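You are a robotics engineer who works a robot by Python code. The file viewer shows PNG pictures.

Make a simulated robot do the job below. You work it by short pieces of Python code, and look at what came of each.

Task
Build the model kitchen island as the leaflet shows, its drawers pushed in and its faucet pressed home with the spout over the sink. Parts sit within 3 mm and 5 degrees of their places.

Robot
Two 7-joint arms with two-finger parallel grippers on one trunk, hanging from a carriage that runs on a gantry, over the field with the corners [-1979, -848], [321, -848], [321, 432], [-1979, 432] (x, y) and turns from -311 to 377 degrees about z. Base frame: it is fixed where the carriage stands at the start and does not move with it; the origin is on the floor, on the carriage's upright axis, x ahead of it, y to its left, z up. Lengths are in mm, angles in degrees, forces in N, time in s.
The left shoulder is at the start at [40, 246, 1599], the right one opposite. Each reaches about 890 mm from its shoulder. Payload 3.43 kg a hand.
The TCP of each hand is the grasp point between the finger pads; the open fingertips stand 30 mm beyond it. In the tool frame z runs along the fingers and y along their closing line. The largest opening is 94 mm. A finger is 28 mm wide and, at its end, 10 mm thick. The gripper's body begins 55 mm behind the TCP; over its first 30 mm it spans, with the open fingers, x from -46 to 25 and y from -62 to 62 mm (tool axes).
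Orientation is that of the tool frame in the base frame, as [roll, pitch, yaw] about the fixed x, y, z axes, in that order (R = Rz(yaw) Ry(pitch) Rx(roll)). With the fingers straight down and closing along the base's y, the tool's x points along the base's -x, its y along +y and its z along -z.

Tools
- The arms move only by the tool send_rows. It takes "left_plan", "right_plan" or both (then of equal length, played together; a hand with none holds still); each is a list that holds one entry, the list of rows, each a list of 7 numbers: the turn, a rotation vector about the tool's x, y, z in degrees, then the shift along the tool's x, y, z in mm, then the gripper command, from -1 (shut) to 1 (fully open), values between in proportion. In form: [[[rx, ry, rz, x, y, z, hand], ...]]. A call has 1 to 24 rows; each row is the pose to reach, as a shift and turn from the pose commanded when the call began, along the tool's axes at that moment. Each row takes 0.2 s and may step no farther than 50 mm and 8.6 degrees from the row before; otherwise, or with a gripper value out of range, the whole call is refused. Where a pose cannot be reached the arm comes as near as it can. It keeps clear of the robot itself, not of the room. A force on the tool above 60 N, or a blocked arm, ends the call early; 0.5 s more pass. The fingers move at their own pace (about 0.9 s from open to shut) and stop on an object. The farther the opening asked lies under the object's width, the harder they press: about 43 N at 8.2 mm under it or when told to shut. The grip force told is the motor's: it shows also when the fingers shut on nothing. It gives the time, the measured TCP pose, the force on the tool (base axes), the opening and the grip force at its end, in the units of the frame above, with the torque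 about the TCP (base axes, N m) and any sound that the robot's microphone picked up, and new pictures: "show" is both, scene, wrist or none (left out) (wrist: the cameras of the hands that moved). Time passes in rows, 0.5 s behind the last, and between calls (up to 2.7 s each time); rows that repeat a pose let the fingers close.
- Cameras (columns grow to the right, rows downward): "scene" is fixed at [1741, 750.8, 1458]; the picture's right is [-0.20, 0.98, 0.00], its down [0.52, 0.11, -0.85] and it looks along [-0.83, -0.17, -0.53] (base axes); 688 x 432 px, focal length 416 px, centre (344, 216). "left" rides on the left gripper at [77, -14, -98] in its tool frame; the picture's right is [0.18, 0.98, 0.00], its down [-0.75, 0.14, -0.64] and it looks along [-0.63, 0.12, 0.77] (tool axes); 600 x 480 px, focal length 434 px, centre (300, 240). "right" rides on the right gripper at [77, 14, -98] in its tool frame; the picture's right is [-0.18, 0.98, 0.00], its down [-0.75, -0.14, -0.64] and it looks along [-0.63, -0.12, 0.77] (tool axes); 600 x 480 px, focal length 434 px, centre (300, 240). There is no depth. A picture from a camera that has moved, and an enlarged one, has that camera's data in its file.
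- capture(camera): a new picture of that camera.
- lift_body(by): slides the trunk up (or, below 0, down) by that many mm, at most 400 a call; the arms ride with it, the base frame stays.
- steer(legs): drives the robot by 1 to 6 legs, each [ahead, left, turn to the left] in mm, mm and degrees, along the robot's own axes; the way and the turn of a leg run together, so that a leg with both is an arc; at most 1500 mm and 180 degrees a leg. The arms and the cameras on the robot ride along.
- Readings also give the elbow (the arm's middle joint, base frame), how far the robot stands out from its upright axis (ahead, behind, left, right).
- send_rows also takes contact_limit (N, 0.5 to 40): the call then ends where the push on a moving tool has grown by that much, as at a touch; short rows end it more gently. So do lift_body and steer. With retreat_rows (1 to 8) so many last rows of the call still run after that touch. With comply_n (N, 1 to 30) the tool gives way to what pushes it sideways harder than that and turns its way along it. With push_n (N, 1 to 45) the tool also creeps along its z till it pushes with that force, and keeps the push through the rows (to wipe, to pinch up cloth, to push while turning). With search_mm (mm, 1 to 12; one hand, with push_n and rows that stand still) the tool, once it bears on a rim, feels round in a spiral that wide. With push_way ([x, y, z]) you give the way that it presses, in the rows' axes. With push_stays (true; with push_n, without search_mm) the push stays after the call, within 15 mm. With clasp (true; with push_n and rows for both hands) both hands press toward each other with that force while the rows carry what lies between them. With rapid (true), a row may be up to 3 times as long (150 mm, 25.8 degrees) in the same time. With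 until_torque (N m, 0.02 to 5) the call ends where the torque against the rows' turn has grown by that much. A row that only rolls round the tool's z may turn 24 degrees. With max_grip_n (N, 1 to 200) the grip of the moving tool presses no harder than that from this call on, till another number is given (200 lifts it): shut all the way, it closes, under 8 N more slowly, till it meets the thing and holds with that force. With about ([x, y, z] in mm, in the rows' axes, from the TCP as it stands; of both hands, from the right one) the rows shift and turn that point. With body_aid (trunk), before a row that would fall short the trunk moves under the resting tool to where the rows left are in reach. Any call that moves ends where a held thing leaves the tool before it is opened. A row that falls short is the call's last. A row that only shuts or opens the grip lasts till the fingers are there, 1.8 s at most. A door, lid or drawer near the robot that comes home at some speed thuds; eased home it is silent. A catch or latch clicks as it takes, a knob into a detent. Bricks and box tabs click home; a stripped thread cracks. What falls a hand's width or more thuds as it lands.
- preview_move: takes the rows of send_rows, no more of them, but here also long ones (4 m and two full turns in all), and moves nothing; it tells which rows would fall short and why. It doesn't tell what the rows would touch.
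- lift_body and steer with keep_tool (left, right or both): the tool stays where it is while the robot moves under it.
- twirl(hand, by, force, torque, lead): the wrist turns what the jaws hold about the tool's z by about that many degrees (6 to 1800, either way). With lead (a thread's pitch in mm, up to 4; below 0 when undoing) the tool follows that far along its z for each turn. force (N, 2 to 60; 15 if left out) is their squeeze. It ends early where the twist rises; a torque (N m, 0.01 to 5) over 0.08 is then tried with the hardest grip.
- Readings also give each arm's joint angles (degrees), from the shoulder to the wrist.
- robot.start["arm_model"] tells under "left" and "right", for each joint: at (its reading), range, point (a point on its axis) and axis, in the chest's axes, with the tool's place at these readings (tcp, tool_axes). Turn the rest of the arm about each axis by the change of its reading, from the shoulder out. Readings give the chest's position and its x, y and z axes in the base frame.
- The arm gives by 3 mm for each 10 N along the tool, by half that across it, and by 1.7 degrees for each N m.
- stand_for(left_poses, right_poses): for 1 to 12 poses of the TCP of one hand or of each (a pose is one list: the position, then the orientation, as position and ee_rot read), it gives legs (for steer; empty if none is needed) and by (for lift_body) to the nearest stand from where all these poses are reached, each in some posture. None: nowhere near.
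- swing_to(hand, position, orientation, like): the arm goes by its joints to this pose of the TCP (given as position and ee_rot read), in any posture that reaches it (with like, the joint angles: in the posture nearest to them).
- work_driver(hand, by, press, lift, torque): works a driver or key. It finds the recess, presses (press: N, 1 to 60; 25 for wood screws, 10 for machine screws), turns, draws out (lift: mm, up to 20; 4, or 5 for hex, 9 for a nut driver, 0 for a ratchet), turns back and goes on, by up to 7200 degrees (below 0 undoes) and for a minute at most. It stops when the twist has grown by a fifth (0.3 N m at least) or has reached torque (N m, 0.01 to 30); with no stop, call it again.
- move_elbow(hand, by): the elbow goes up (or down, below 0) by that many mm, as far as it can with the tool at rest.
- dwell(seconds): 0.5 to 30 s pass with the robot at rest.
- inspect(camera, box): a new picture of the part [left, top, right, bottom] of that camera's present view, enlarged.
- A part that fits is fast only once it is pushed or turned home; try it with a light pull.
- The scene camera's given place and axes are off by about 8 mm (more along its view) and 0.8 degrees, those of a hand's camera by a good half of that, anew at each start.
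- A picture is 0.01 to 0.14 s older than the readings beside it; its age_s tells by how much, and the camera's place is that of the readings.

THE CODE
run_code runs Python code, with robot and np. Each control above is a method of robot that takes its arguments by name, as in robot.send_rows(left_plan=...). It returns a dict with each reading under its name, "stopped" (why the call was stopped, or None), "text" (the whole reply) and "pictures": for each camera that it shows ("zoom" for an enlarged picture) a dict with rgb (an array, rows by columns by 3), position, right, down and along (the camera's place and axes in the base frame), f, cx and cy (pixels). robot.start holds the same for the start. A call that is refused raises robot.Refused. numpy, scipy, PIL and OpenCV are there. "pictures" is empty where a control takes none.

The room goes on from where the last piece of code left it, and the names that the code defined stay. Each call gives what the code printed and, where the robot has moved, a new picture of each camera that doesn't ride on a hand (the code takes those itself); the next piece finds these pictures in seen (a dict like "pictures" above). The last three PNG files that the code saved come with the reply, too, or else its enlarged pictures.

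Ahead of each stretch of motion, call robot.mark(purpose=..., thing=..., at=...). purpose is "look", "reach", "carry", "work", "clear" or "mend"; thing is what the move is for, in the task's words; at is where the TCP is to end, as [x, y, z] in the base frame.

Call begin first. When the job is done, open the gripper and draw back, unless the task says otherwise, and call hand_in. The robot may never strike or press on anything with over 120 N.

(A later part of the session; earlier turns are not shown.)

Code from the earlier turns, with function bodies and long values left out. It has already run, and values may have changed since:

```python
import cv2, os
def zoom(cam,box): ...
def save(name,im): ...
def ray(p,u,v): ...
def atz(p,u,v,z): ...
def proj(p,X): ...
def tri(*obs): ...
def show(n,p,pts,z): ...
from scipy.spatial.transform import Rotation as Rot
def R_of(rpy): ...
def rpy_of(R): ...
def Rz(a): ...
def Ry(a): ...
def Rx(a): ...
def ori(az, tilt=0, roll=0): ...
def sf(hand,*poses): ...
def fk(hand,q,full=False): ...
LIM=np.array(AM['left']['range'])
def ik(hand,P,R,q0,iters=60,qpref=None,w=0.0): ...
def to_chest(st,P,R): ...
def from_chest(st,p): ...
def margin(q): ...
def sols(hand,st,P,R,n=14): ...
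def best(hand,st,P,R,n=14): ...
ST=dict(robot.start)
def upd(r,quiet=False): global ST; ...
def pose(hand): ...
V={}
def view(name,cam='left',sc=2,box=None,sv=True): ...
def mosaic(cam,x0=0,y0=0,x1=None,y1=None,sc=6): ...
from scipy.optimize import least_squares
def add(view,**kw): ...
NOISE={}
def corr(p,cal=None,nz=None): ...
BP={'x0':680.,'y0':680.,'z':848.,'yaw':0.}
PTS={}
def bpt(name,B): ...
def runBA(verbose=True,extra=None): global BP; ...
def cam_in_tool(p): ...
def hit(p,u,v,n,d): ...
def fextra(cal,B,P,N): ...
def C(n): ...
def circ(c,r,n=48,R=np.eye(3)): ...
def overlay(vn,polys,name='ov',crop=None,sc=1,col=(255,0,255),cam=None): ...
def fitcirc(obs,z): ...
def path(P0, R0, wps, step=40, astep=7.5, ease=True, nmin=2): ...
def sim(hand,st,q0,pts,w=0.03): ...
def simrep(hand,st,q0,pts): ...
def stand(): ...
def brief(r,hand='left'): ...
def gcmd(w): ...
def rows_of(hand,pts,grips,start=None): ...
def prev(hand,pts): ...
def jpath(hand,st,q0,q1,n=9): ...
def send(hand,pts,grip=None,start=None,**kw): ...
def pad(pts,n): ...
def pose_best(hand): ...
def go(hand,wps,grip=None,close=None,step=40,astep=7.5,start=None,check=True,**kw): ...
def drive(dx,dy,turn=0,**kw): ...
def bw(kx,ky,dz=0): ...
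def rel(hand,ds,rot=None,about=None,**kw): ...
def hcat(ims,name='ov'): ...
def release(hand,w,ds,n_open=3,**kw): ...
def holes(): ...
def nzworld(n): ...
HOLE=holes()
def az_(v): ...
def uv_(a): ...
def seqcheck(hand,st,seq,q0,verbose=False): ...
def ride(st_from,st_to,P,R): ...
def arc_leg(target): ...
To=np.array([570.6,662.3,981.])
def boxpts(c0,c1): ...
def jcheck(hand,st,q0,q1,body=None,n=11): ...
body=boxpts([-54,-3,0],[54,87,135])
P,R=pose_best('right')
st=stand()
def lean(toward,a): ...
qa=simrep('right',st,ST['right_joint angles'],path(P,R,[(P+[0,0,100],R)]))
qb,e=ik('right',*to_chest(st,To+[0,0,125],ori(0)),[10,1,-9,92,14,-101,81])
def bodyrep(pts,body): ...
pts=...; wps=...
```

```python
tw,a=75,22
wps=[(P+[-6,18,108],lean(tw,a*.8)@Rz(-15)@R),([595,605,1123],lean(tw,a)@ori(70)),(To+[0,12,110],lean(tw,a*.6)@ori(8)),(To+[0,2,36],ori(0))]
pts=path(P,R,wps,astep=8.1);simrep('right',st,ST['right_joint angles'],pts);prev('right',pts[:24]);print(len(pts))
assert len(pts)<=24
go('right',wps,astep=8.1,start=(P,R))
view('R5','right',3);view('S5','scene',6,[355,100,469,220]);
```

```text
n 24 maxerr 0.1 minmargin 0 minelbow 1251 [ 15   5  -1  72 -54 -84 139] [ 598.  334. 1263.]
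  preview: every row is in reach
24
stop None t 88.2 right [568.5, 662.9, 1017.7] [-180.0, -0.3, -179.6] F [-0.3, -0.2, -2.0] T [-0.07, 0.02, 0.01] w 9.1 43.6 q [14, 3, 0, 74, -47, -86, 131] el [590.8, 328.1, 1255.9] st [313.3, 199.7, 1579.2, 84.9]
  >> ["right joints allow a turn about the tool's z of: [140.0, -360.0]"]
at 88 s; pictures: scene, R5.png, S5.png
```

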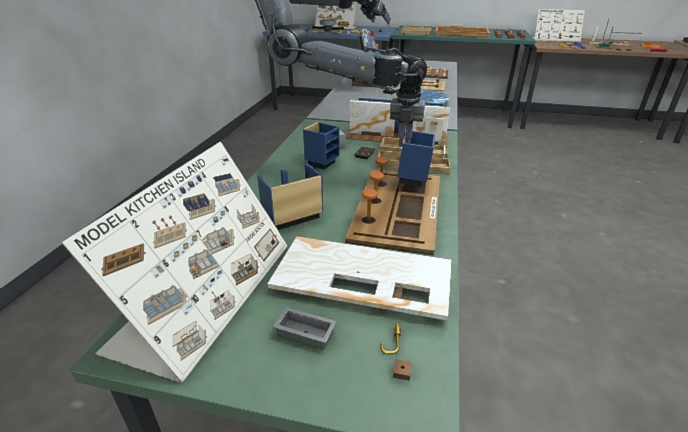

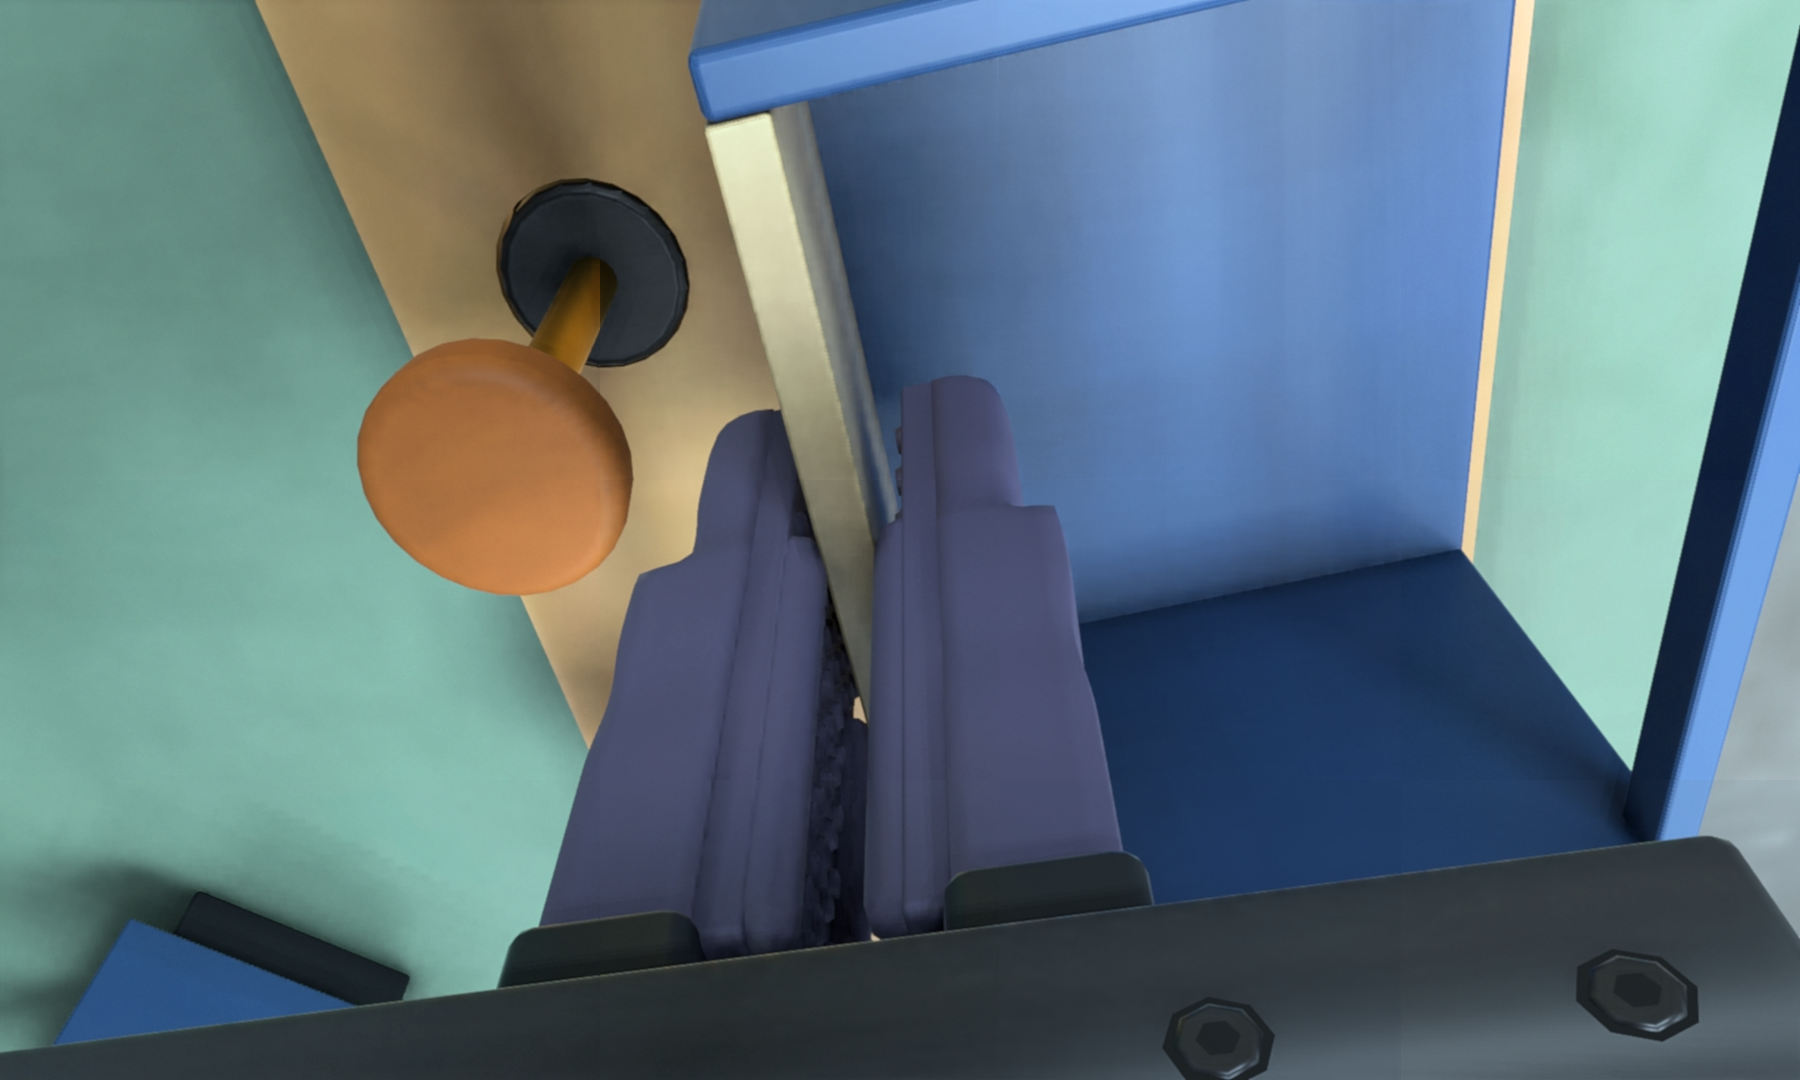

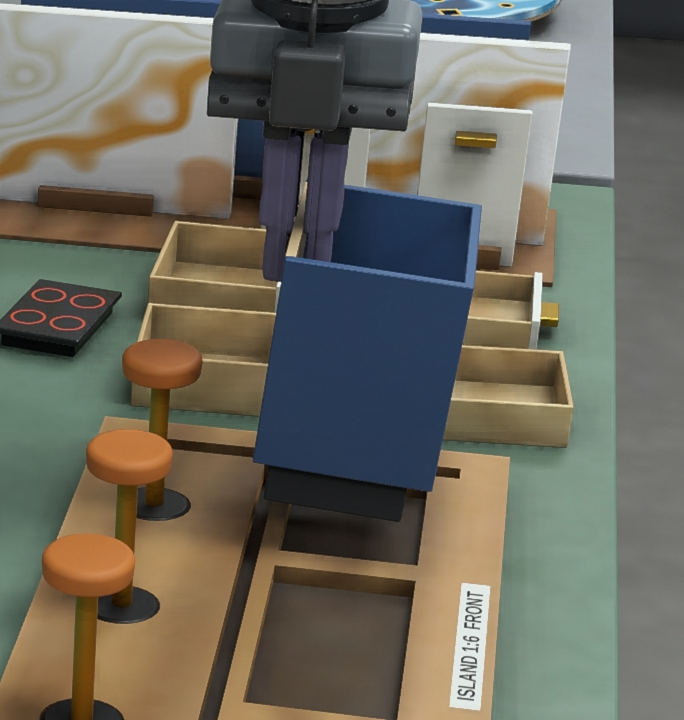

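```python
def fitpose(model,S0_,Ssd,pts,lines,t0,rv0=(0,0,0),rsd=None,free_views=(),verbose=True,prior=None,anch=None):
    # model(S)-> dict name->local point ; pts: (view,name,u,v); lines: (view,nameA,nameB,u,v); anch: (view,worldpt,u,v)
    ks=list(Ssd);fv=list(free_views)
    def unpack(x):
        S=dict(S0_);S.update({k:x[6+i] for i,k in enumerate(ks)})
        N={v:x[6+len(ks)+6*i:12+len(ks)+6*i] for i,v in enumerate(fv)}
        return x[:3],Rot.from_rotvec(x[3:6],degrees=True).as_matrix(),S,N
    def res(x,rep=False):
        t,R,S,N=unpack(x);M=model(S);cams={}
        def cam(v):
            if v not in cams: cams[v]=corr(V[v],nz=N[v]) if v in N else C(v)
            return cams[v]
        o=[];names=[]
        for v,n,u,w in pts: o+=list(proj(cam(v),t+R@np.array(M[n],float))[0]-[u,w]);names+=[v+n]*2
        for v,a,b,u,w in lines:
            c=cam(v);A=t+R@np.array(M[a],float)-c['position'];B=t+R@np.array(M[b],float)-c['position'];nn=np.cross(A,B);nn/=np.linalg.norm(nn)
            o.append(nn@ray(c,u,w)*c['f']);names.append(v+a+b)
        for v,X,u,w in (anch or []): o+=list(proj(cam(v),X)[0]-[u,w]);names+=[v+'anch']*2
        if rep: print('rms %.1f'%np.sqrt(np.mean(np.square(o))),[(n,round(e,1)) for n,e in zip(names,o) if abs(e)>2.5])
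        o=list(np.array(o)/1.3)
        o+=[(S[k]-S0_[k])/Ssd[k] for k in ks]
        for v in fv: o+=list(N[v]/np.r_[[.6]*3,[.06]*3])
        if rsd is not None: o+=list((x[3:6]-rv0)/np.array(rsd))
        if prior: o+=list(prior(t,R,S))
        return np.array(o)
    x0=np.r_[t0,rv0,[S0_[k] for k in ks],np.zeros(6*len(fv))]
    s=least_squares(res,x0,loss='soft_l1',f_scale=2.);t,R,S,N=unpack(s.x)
    for v in fv: NOISE[v]=N[v]
    if verbose:
        res(s.x,True);sd=np.sqrt(np.diag(np.linalg.pinv(s.jac.T@s.jac)))
        print('t',t.round(2),'+-',sd[:3].round(2),'rv',s.x[3:6].round(2),'+-',sd[3:6].round(2),{k:round(float(S[k]),2) for k in ks},{v:N[v].round(2).tolist() for v in fv})
    return t,R,S
def cab(S):
    M={}
    for sx,a in((1,'p'),(-1,'m')):
        for sy,b in((1,'f'),(-1,'b')):
            M['T'+a+b]=[sx*S['hw'],sy*S['hd'],S['H']];M['B'+a+b]=[sx*S['hw'],sy*S['hd'],S['hb']]
            M['P'+a+b]=[sx*S['pw'],S['py']+sy*S['pd'],0];M['Q'+a+b]=[sx*S['pw'],S['py']+sy*S['pd'],S['hb']]
    return M
def boxedges(M,lv,t=np.zeros(3),R=np.eye(3)):
    g=lambda n:t+R@np.array(M[n],float);out=[]
    for l in lv: out.append([g(l+k) for k in('pf','pb','mb','mf','pf')])
    for k in('pf','pb','mb','mf'): out.append([g(lv[0]+k),g(lv[1]+k)])
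    return out
def rect(kx0,kx1,ky0,ky1,dz=0): return [bw(kx0,ky0,dz),bw(kx1,ky0,dz),bw(kx1,ky1,dz),bw(kx0,ky1,dz),bw(kx0,ky0,dz)]
SO=dict(hw=53.9,hd=44.4,H=134.4,hb=25,pw=45.8,pd=34.2,py=0)
t,Rb,S=fitpose(cab,SO,dict(hw=.4,hd=.4,H=.7,hb=2,pd=1,py=2),
 [('S5','Tpb',286,257),('S5','Tpf',474.5,283),('S5','Tmf',481,206),('S5','Bpb',254,461),('S5','Bpf',433,490),('S5','Ppb',264,501),('S5','Ppf',401,520),('R5','Tmb',688,52)],
 [('R5','Tmb','Tpb',707,128),('R5','Tmb','Tpb',853,690),('R5','Tmb','Tmf',905,0),('R5','Tmf','Tpf',1700,835),('R5','Tmf','Tpf',1795,430)],[570,700,880],free_views=['R5'],anch=[('R5',HOLE[2]+[0,0,0],592.5,272.5)])
M=cab(S);pl=boxedges(M,'TB',t,Rb)+boxedges(M,'PQ',t,Rb)+[rect('R0','R1','pb','pf')]
hcat([overlay('S5',pl,None,[200,150,540,600],2),cv2.resize(overlay('R5',pl,None),None,fx=.6,fy=.6)])
```

```text
rms 1.4 [('S5Ppf', np.float64(3.0))]
t [573.42 696.42 881.19] +- [1.2  0.5  0.61] rv [-3.64 -1.84  0.28] +- [0.25 0.42 0.16] {'hw': 54.09, 'hd': 44.27, 'H': 133.2, 'hb': 24.59, 'pd': 34.43, 'py': -2.37} {'R5': [-0.89, 2.22, -0.41, -0.03, -0.03, -0.03]}
at 88 s; pictures: ov.png
```

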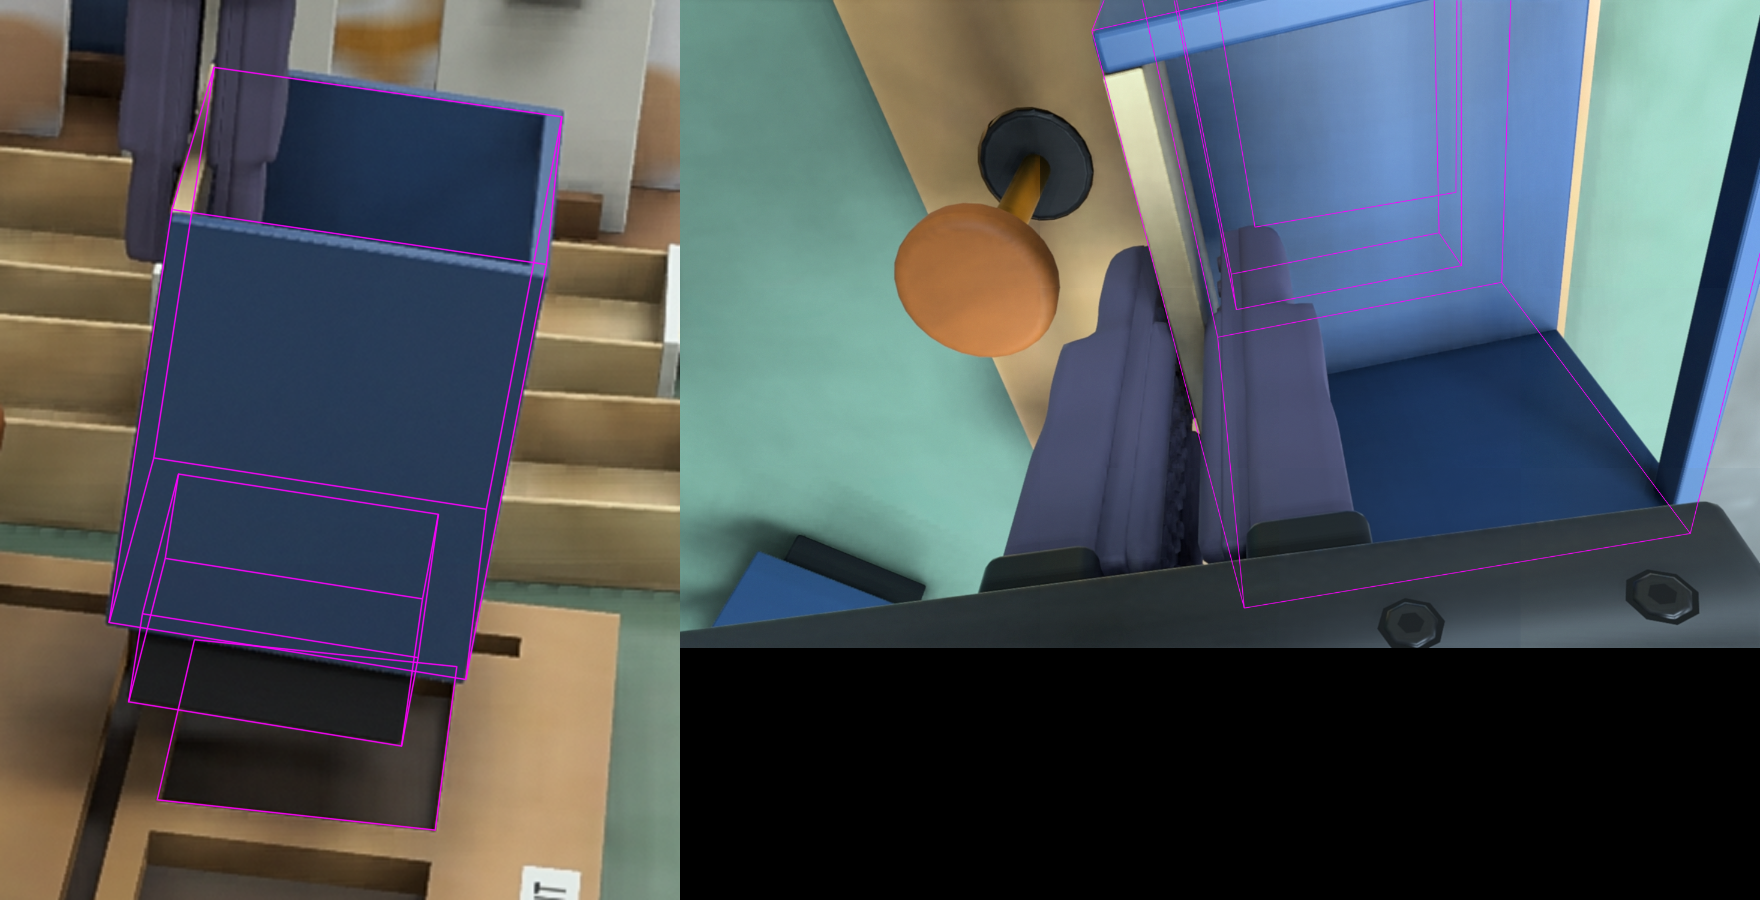

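```python
def crop(vn,u,v,h=40,sc=6):
    im=V[vn]['rgb'];x0,y0=max(0,int(u-h)),max(0,int(v-h));c=im[y0:y0+2*h,x0:x0+2*h]
    c=cv2.resize(c,None,fx=sc,fy=sc,interpolation=cv2.INTER_CUBIC);c=np.clip(c.astype(float)*min(3,230/max(1,np.percentile(c,98))),0,255).astype(np.uint8)
    c=np.ascontiguousarray(c)
    for k in range((x0//10+1)*10,x0+2*h,10): cv2.line(c,((k-x0)*sc,0),((k-x0)*sc,8),(255,255,0),1);cv2.putText(c,str(k),((k-x0)*sc-14,20),0,.4,(255,255,0),1)
    for k in range((y0//10+1)*10,y0+2*h,10): cv2.line(c,(0,(k-y0)*sc),(8,(k-y0)*sc),(255,255,0),1);cv2.putText(c,str(k),(10,(k-y0)*sc+4),0,.4,(255,255,0),1)
    return c
t4,R4_,S4_=fitpose(cab,SO,{},[('R4','Tmb',459.5,37.5)],[('R4','Tmb','Tpb',471,84),('R4','Tmb','Tpb',568,457),('R4','Tmb','Tmf',612,0),('R4','Tmf','Tpf',1157,557),('R4','Tmf','Tpf',1200,370)],[640,438,840],(0,0,159.2),rsd=(.01,.01,5),prior=lambda t,R,S:[(t[2]-839.9)/.7])
c=C('R4');nY=R4_[:,1];sh=R4_.T@(hit(c,1008,379,nY,nY@t4+44.4)-t4);print('shelf',sh)
def cab2(S):
    M=cab(S);M['sh']=sh;M['sh2']=sh-[50,0,0];M['sh3']=sh-[0,50,0];return M
t,Rb,S=fitpose(cab2,SO,dict(hb=2,pd=.5,py=2),
 [('S5','Tpb',286,260),('S5','Tpf',474,287.5),('S5','Tmf',481,205),('S5','Bpb',254,462),('S5','Bpf',433,491),('S5','Ppb',264,501),('S5','Ppf',401,520),('R5','Tmb',688,52),('R5','sh',1461,549)],
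 [('R5','Tmb','Tpb',706,128),('R5','Tmb','Tpb',853,690),('R5','Tmb','Tmf',905,0),('R5','Tmf','Tpf',1700,835),('R5','Tmf','Tpf',1800,420),('R5','sh','sh2',1514,0),('R5','sh','sh3',1084,624)],[570,700,880],free_views=['R5'],anch=[('R5',HOLE[2]+[0,0,0],592.5,272.5)])
M=cab(S);pl=boxedges(M,'TB',t,Rb)+boxedges(M,'PQ',t,Rb)+[rect('R0','R1','pb','pf'),rect('B0','B1','bb','bf'),circ(HOLE[2],19.4)]
hcat([overlay('S5',pl,None,[200,150,540,600],2),overlay('R5',pl,None,[250,0,1000,900])])
```

```text
rms 3.3 [('R4TmbTmf', np.float64(-3.3)), ('R4TmfTpf', np.float64(-4.1)), ('R4TmfTpf', np.float64(6.4))]
t [641.19 435.72 839.2 ] +- [0.17 0.25 0.59] rv [  0.   -0.  158.9] +- [0.01 0.01 0.25] {} {}
shelf [48.40501366 44.4        71.28319582]
rms 2.6 [('S5Tpb', np.float64(-3.3)), ('S5Bpf', np.float64(-3.1)), ('S5Ppf', np.float64(4.7)), ('R5Tmb', np.float64(-2.7)), ('R5TmbTpb', np.float64(4.1)), ('R5TmfTpf', np.float64(-9.0)), ('R5shsh2', np.float64(-2.6))]
t [568.56 694.52 879.8 ] +- [0.42 0.44 0.35] rv [-4.62 -0.03  0.3 ] +- [0.19 0.15 0.14] {'hb': 25.12, 'pd': 34.46, 'py': -0.71} {'R5': [-0.87, 2.16, -0.34, -0.02, 0.0, -0.03]}
at 88 s; pictures: ov.png
```

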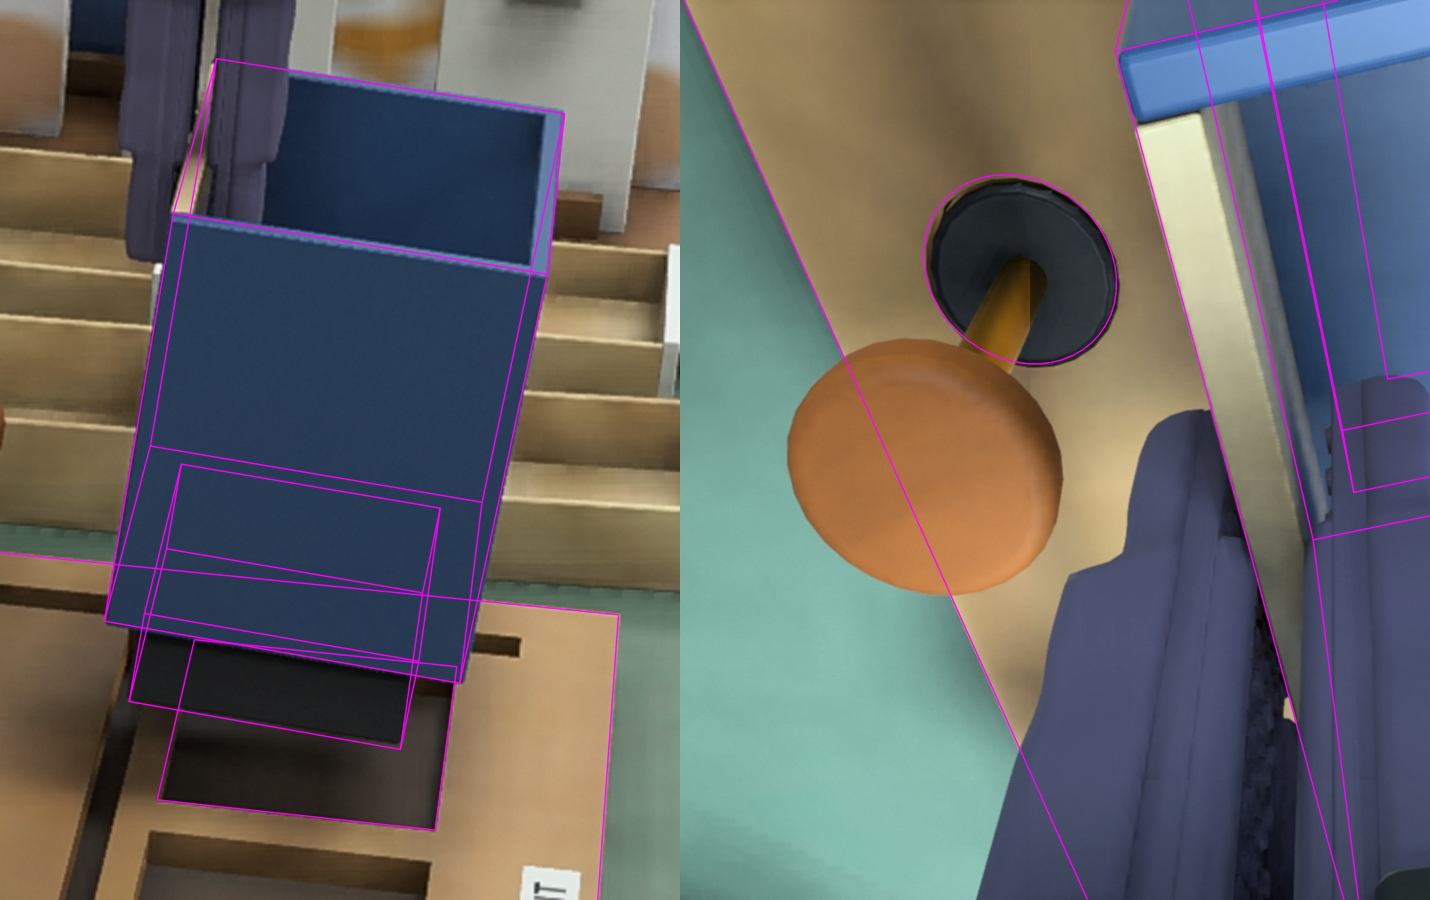

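```python
def goal_rel(hand,t,Rb,tg,Rg_,**kw):
    Q=Rg_@Rb.T;rv=Rot.from_matrix(Q).as_rotvec(degrees=True);P,R=pose_best(hand)
    print('  rot',rv.round(2),'shift',(tg-t).round(2))
    return go(hand,[(tg+Q@(P-t),Q@R)],start=(P,R),**kw)
PK={k:(bw(k+'0','pb')+bw(k+'1','pf'))/2 for k in 'RML'};RB=Rz(BP['yaw']);print(PK)
Rb2=Rot.from_rotvec([-4.1,-0.1,0.3],degrees=True).as_matrix()
goal_rel('right',np.array([568.8,694.1,880.]),Rb2,PK['R']+[0,0,4],RB,step=15)
view('R6','right',3);view('S6','scene',6,[375,110,455,210],sv=False)
M=cab(dict(SO,py=-1));t=PK['R']+[0,1,4];pl=boxedges(M,'TB',t,RB)+boxedges(M,'PQ',t,RB)[:1]+[rect('R0','R1','pb','pf')]
hcat([cv2.resize(V['S6']['rgb'],None,fx=2,fy=2,interpolation=cv2.INTER_CUBIC),overlay('S6',pl,None,sc=2)])
```

```text
{'R': array([570.55472717, 704.11021969, 856.94649195]), 'M': array([700.7980059 , 704.4191769 , 856.94649195]), 'L': array([821.21370844, 704.70482158, 856.94649195])}
  rot [ 4.1   0.1  -0.16] shift [  1.75  10.01 -19.05]
stop None t 90.0 right [573.0, 665.7, 996.5] [175.9, -0.2, 179.9] F [0.4, -0.3, -2.8] T [-0.08, 0.0, -0.01] w 9.1 43.1 q [12, 7, -6, 73, -42, -77, 131] el [610.9, 312.7, 1257.8] st [313.4, 199.7, 1579.2, 84.9]
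  >> ["right joints allow a turn about the tool's z of: [130.0, -360.0]"]
at 90 s; pictures: scene, R6.png, ov.png
```

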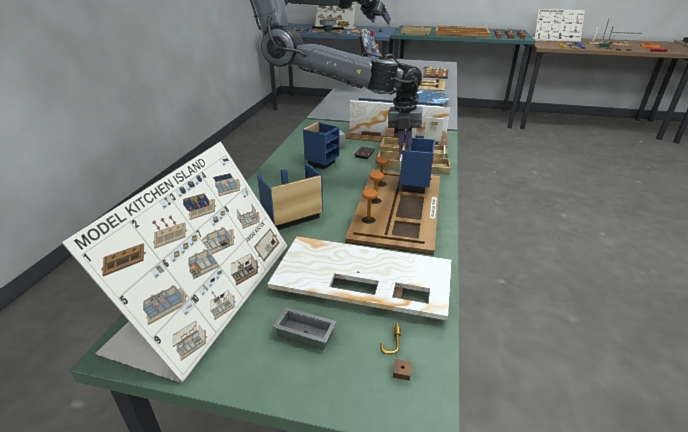

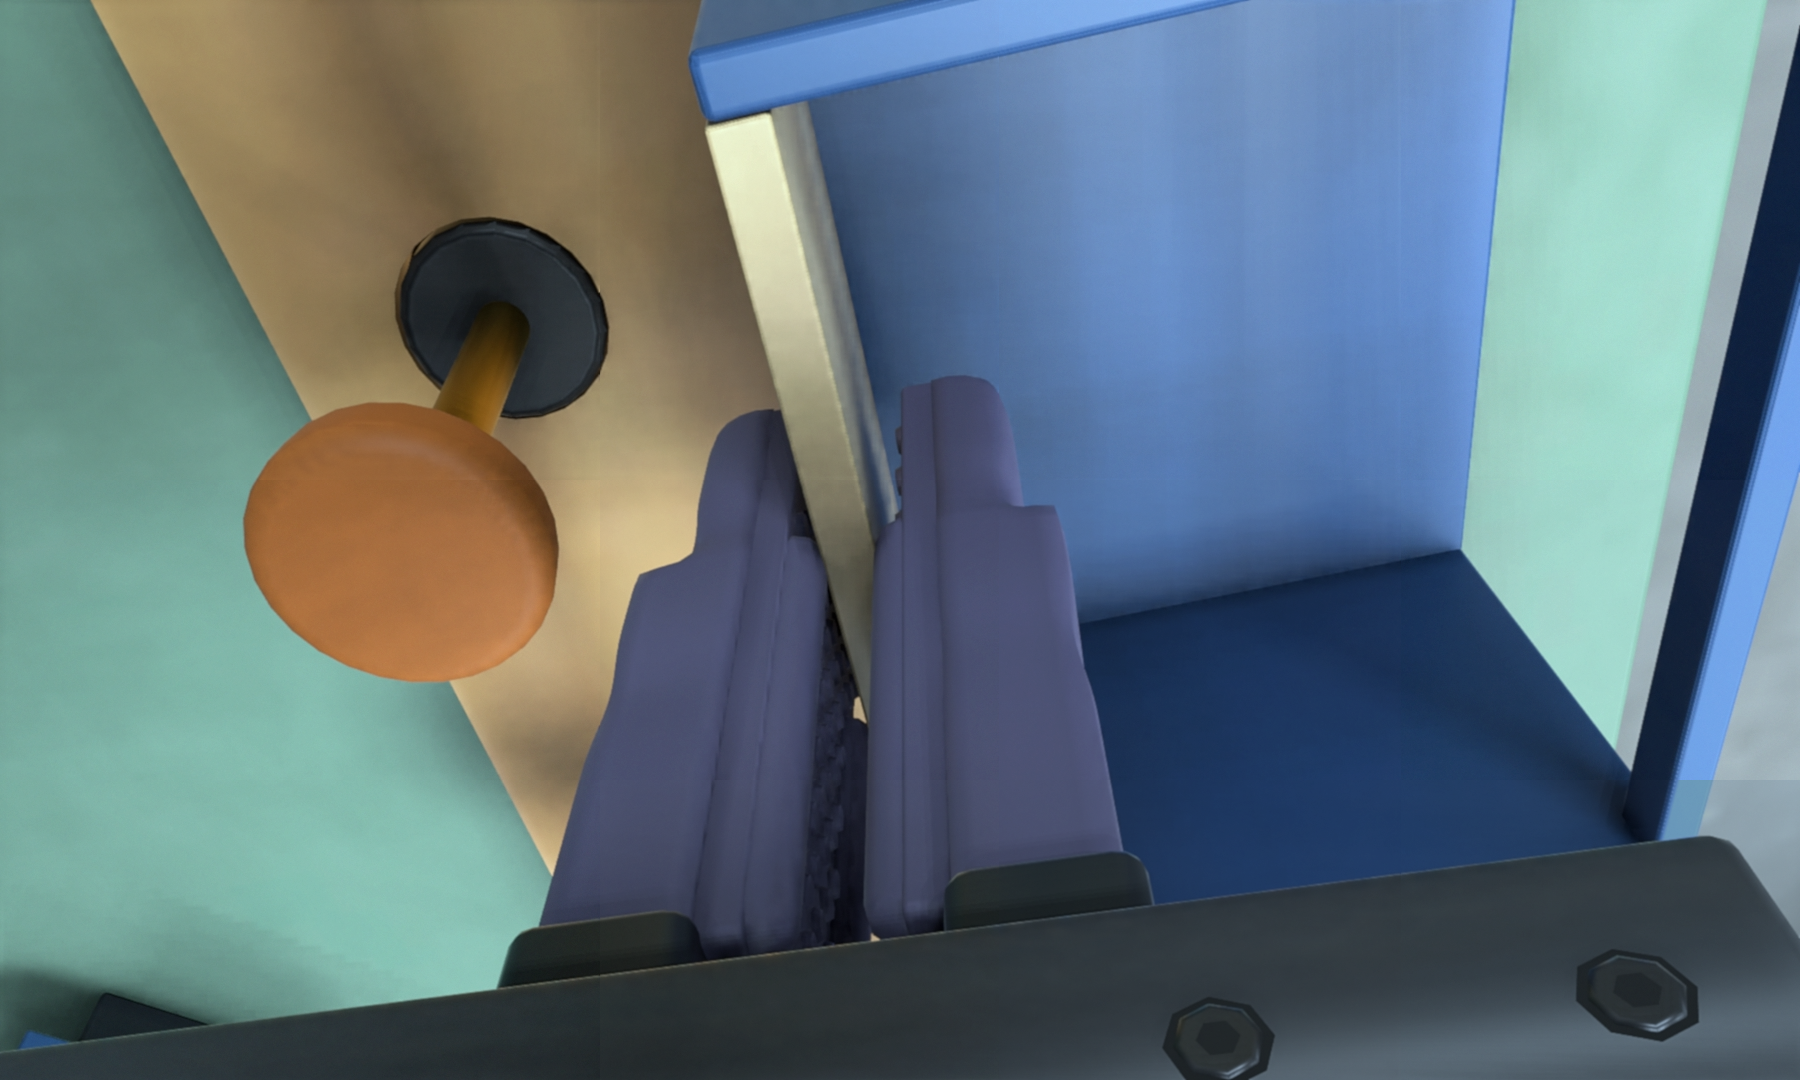

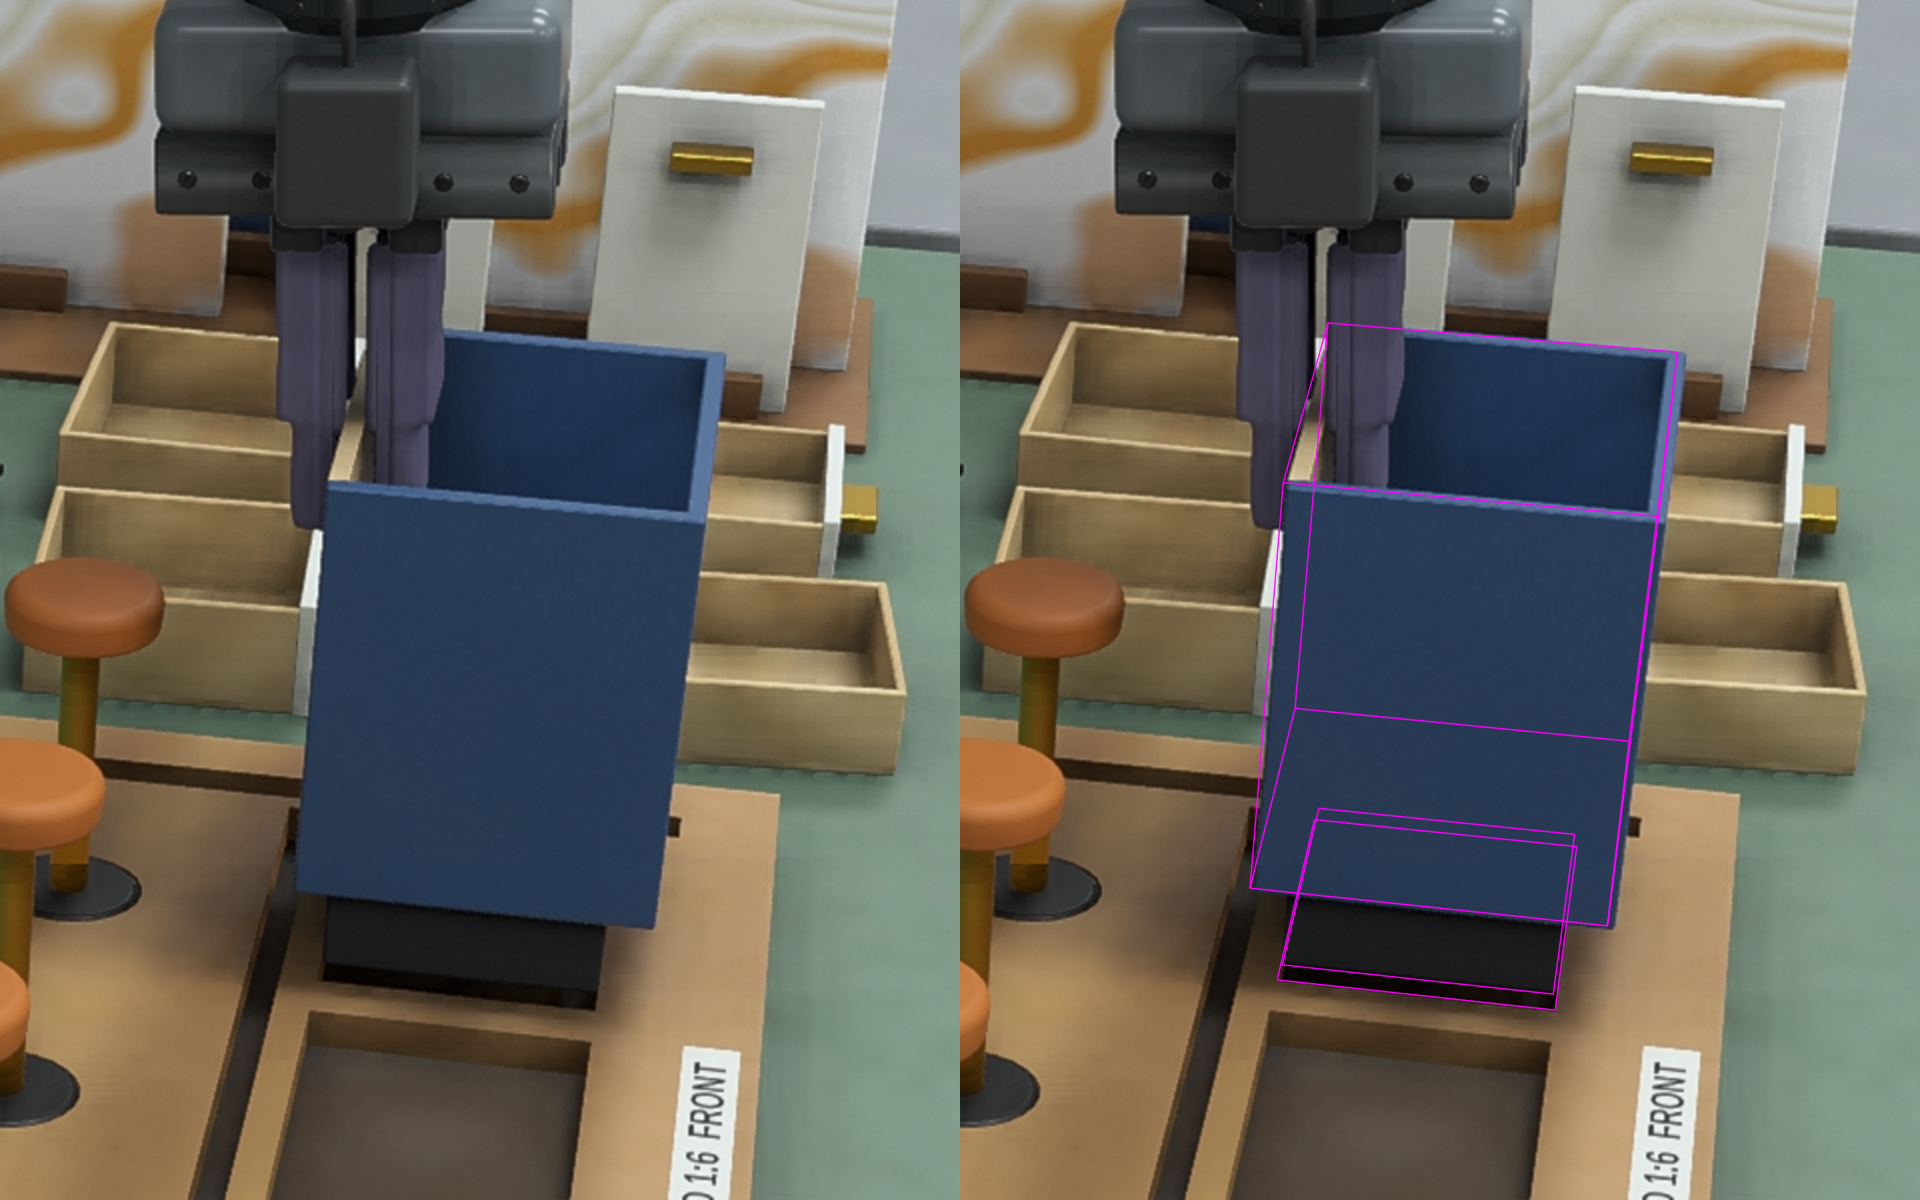

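```python
rel('right',[[-0.2,-0.9,-2],[-0.2,-0.9,-16]],step=5,contact_limit=5)
view('S6','scene',6,[375,110,455,210],sv=False)
SO=dict(hw=53.9,hd=44.4,H=134.4,hb=25,pw=46.2,pd=34.6,py=-1)
M=cab(SO);t=PK['R']+[0,1,-10];pl=boxedges(M,'TB',t,RB)+[rect('R0','R1','pb','pf')]
hcat([cv2.resize(V['S6']['rgb'],None,fx=1.5,fy=1.5,interpolation=cv2.INTER_CUBIC),overlay('S6',pl,None,sc=1.5)])
```

```text
stop stopped in row 4 (right hand): the force on the tool changed by as much as was asked; the commanded pose now lies on the row's line, as far along as the tool got t 91.3 right [571.2, 665.2, 987.8] [175.9, -0.4, 179.9] F [-0.7, 0.3, -2.4] T [-0.07, 0.05, 0.05] w 9.1 43.2 q [12, 8, -7, 72, -41, -76, 131] el [613.7, 317.0, 1260.7] st [313.4, 199.8, 1579.1, 84.9]
  >> ["right joints allow a turn about the tool's z of: [130.0, -360.0]", "stopped in row 4 (right hand): the force on the tool changed by as much as was asked; the commanded pose now lies on the row's line, as far along as the tool got"]
at 91 s; pictures: scene, ov.png
```

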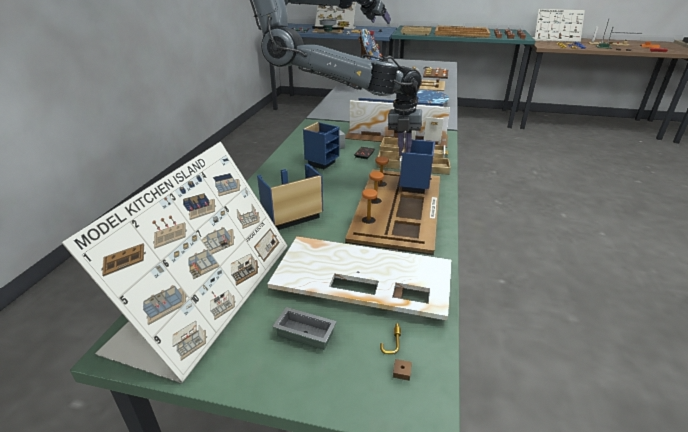

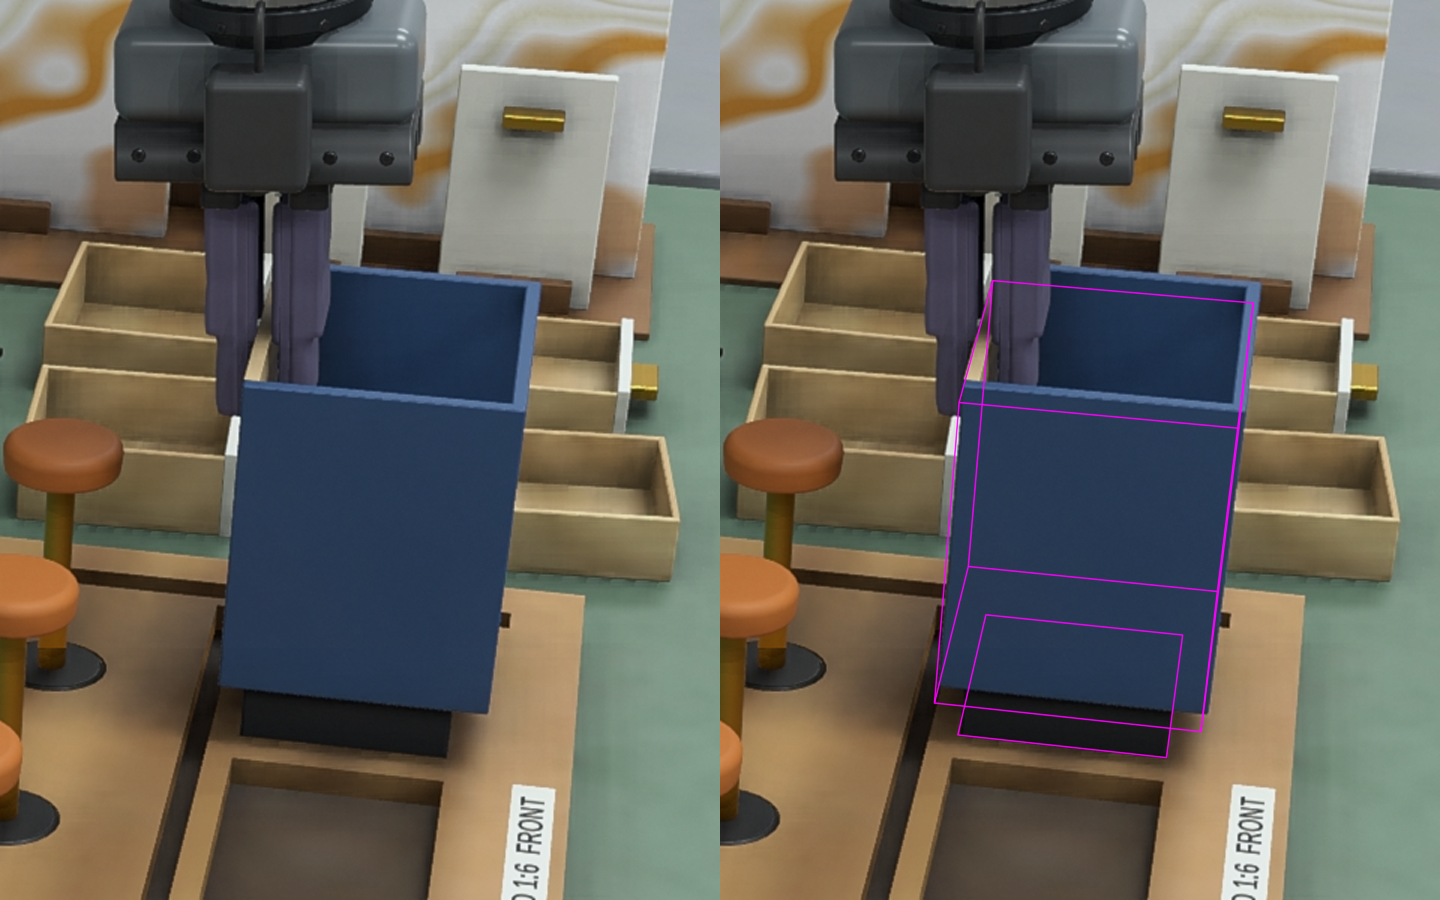

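```python
rel('right',[[0,-0.4,-8.5]],step=3.5,contact_limit=7)
view('S6','scene',6,[375,110,455,210],sv=False)
hcat([cv2.resize(V['S6']['rgb'],None,fx=1.5,fy=1.5,interpolation=cv2.INTER_CUBIC),overlay('S6',pl,None,sc=1.5)])
```

```text
stop None t 93.0 right [571.0, 664.2, 981.2] [175.9, -0.3, 179.9] F [0.0, -0.6, -0.6] T [-0.12, 0.03, 0.06] w 9.1 43.0 q [13, 8, -8, 70, -39, -74, 130] el [616.1, 313.8, 1259.2] st [313.3, 199.7, 1579.2, 84.9]
  >> ["right joints allow a turn about the tool's z of: [120.0, -360.0]"]
at 93 s; pictures: scene, ov.png
```

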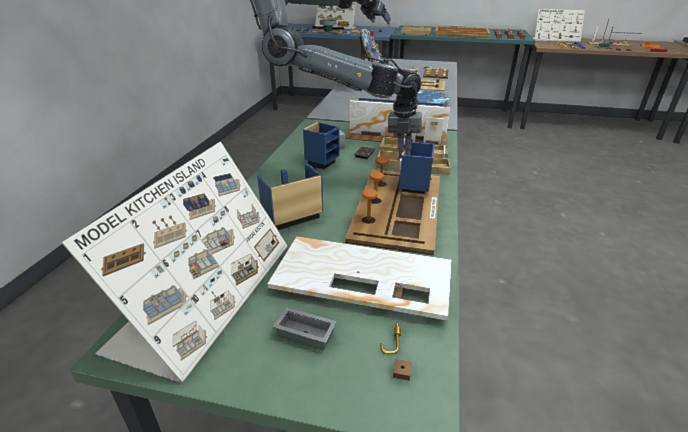

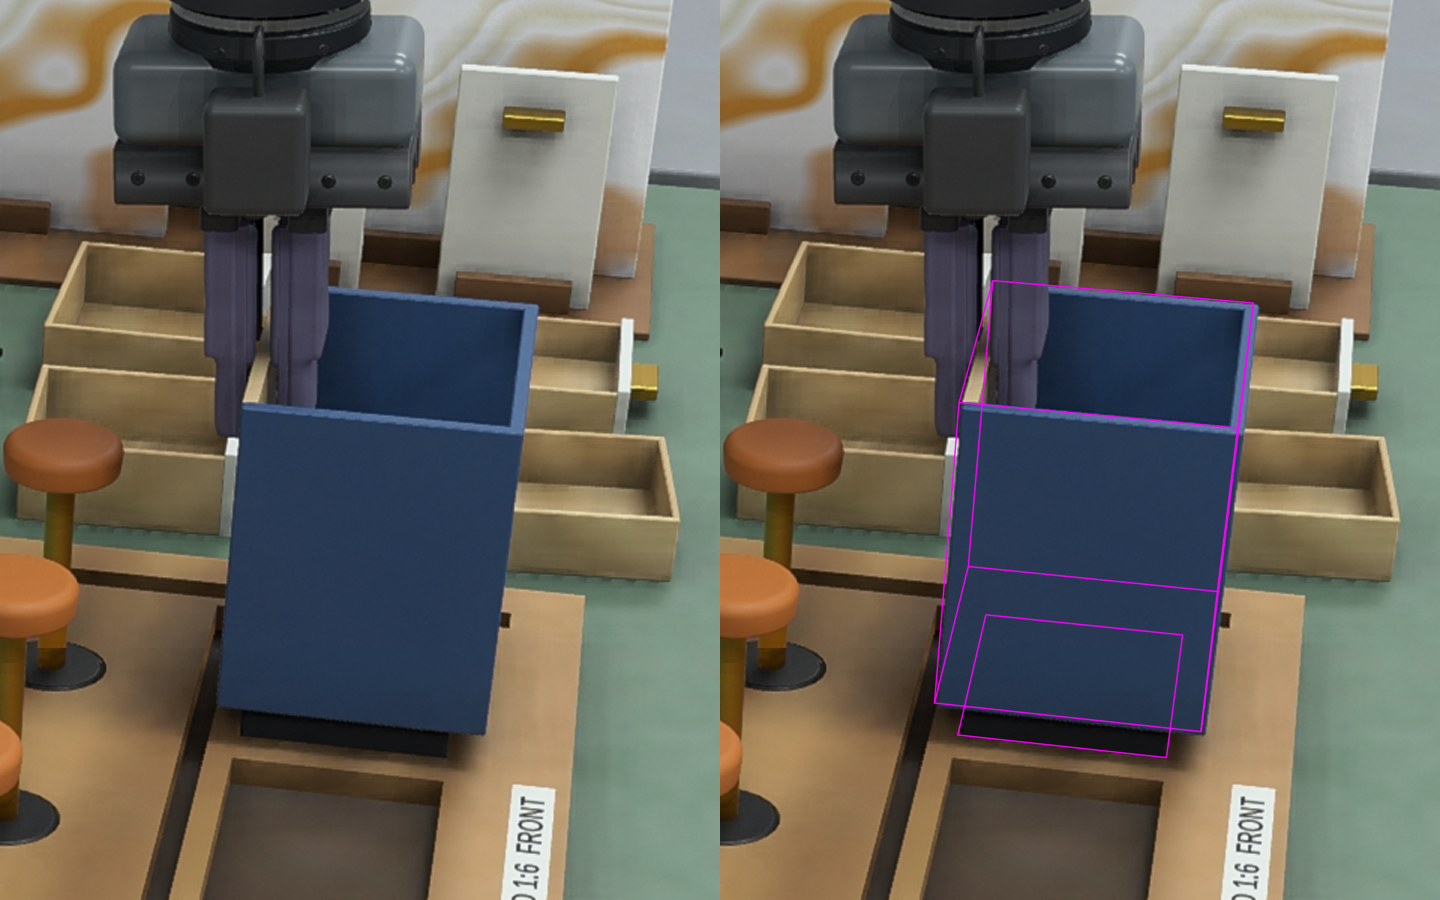

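```python
P,R=pose_best('right')
robot.mark(purpose='clear',thing='oven cabinet',at=(P+[0,0,70]).round().tolist())
release('right',26,[(np.array([0,-3,70.]),R)])
st=stand()
c=C('L2');w=[atz(c,*uv,974) for uv in[(1604,119),(1578,119),(1490,520),(1474,505)]];print(np.round(w,1),az_(w[0]-w[2]))
Os=(PTS['sc_bl']+PTS['sc_br'])/2;azs=az_(PTS['sc_bl']-PTS['sc_br']);print(Os,azs,np.linalg.norm(PTS['sc_bl']-PTS['sc_br']))
Gs=Os+2.5*uv_(azs+90);Gs[2]=974.3-18;Ts=np.array([700.8,663.3,963.]);Rs=ori(azs)
def ikj(hand,st,P,R,q0,j,val):
    # IK with joint j steered toward val
    q=np.array(q0,float);q[j]=val;p,r=to_chest(st,P,R)
    f=lambda x:np.r_[fk(hand,x)[0]-p,200*Rot.from_matrix(fk(hand,x)[1]@r.T).as_rotvec(),0.1*(x[j]-val)]
    s=least_squares(f,np.clip(q,LIM[:,0]+1e-3,LIM[:,1]-1e-3),bounds=(LIM[:,0],LIM[:,1]));return s.x,np.linalg.norm(s.fun[:6])
def carry_s(P,R): return [(P+[0,0,75],R),(P+[-12,22,125],Rz(-12)@R),([750,590,1088],ori(60)),(Ts+[0,6,112],ori(0)),(Ts+[0,0,30],ori(0))]
for j5 in (-50,-30,-10,10):
    q,e=ikj('right',st,Gs+[0,0,100],Rs,[-5,-7,51,102,-8,-93,-93],4,j5);print(j5,q.round(),round(e,1))
    q2=simrep('right',st,q,path(Gs+[0,0,100],Rs,[(Gs,Rs)]));simrep('right',st,q2,path(Gs,Rs,carry_s(Gs,Rs),astep=8))
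```

```text
stop None t 94.7 right [570.5, 660.8, 1048.8] [175.9, -0.3, 179.9] F [-0.4, -0.5, 0.0] T [0.01, 0.01, 0.01] w 26.0 0.1 q [10, 1, 4, 83, -48, -89, 129] el [578.2, 304.5, 1253.1] st [313.4, 199.8, 1579.2, 84.9]
  >> ["right joints allow a turn about the tool's z of: [150.0, -360.0]"]
[[801.5 467.9 974. ]
 [797.9 464.8 974. ]
 [860.4 405.9 974. ]
 [854.3 405.7 974. ]] 133.5150489089222
[848.3978359  417.49043738 974.72934116] 133.38896750542574 147.74846576244795
-50 [  3.  -8.  66. 101. -50. -98. -65.] 0.0
  n 4 maxerr 0.0 minmargin 17 minelbow 1239 [ -8   4  48  83 -42 -77 -55] [ 606.  185. 1243.]
  n 22 maxerr 0.2 minmargin 12 minelbow 1239 [ 14   2  12  69   7 -83  66] [ 590.  327. 1258.]
-30 [ -1.  -8.  60. 103. -30. -97. -78.] 0.0
  n 4 maxerr 0.0 minmargin 16 minelbow 1239 [ -7   0  50  85 -26 -79 -73] [ 582.  197. 1240.]
  n 22 maxerr 0.3 minmargin 14 minelbow 1239 [ 16  -1  12  67  27 -82  47] [ 576.  340. 1262.]
-10 [ -4.  -7.  53. 104. -10. -96. -92.] 0.0
  n 4 maxerr 0.3 minmargin 16 minelbow 1239 [ -5  -3  50  86  -9 -80 -90] [ 565.  208. 1239.]
  n 22 maxerr 0.0 minmargin 14 minelbow 1239 [ 19  -3  14  64  43 -79  31] [ 563.  358. 1269.]
10 [  -6.   -5.   47.  104.   10.  -96. -105.] 0.0
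  n 4 maxerr 0.3 minmargin 17 minelbow 1239 [  -3   -5   50   86    9  -80 -107] [ 554.  223. 1239.]
  n 22 maxerr 0.1 minmargin 13 minelbow 1239 [ 23  -6  19  60  54 -74  17] [ 550.  379. 1280.]
at 95 s; pictures: scene
```

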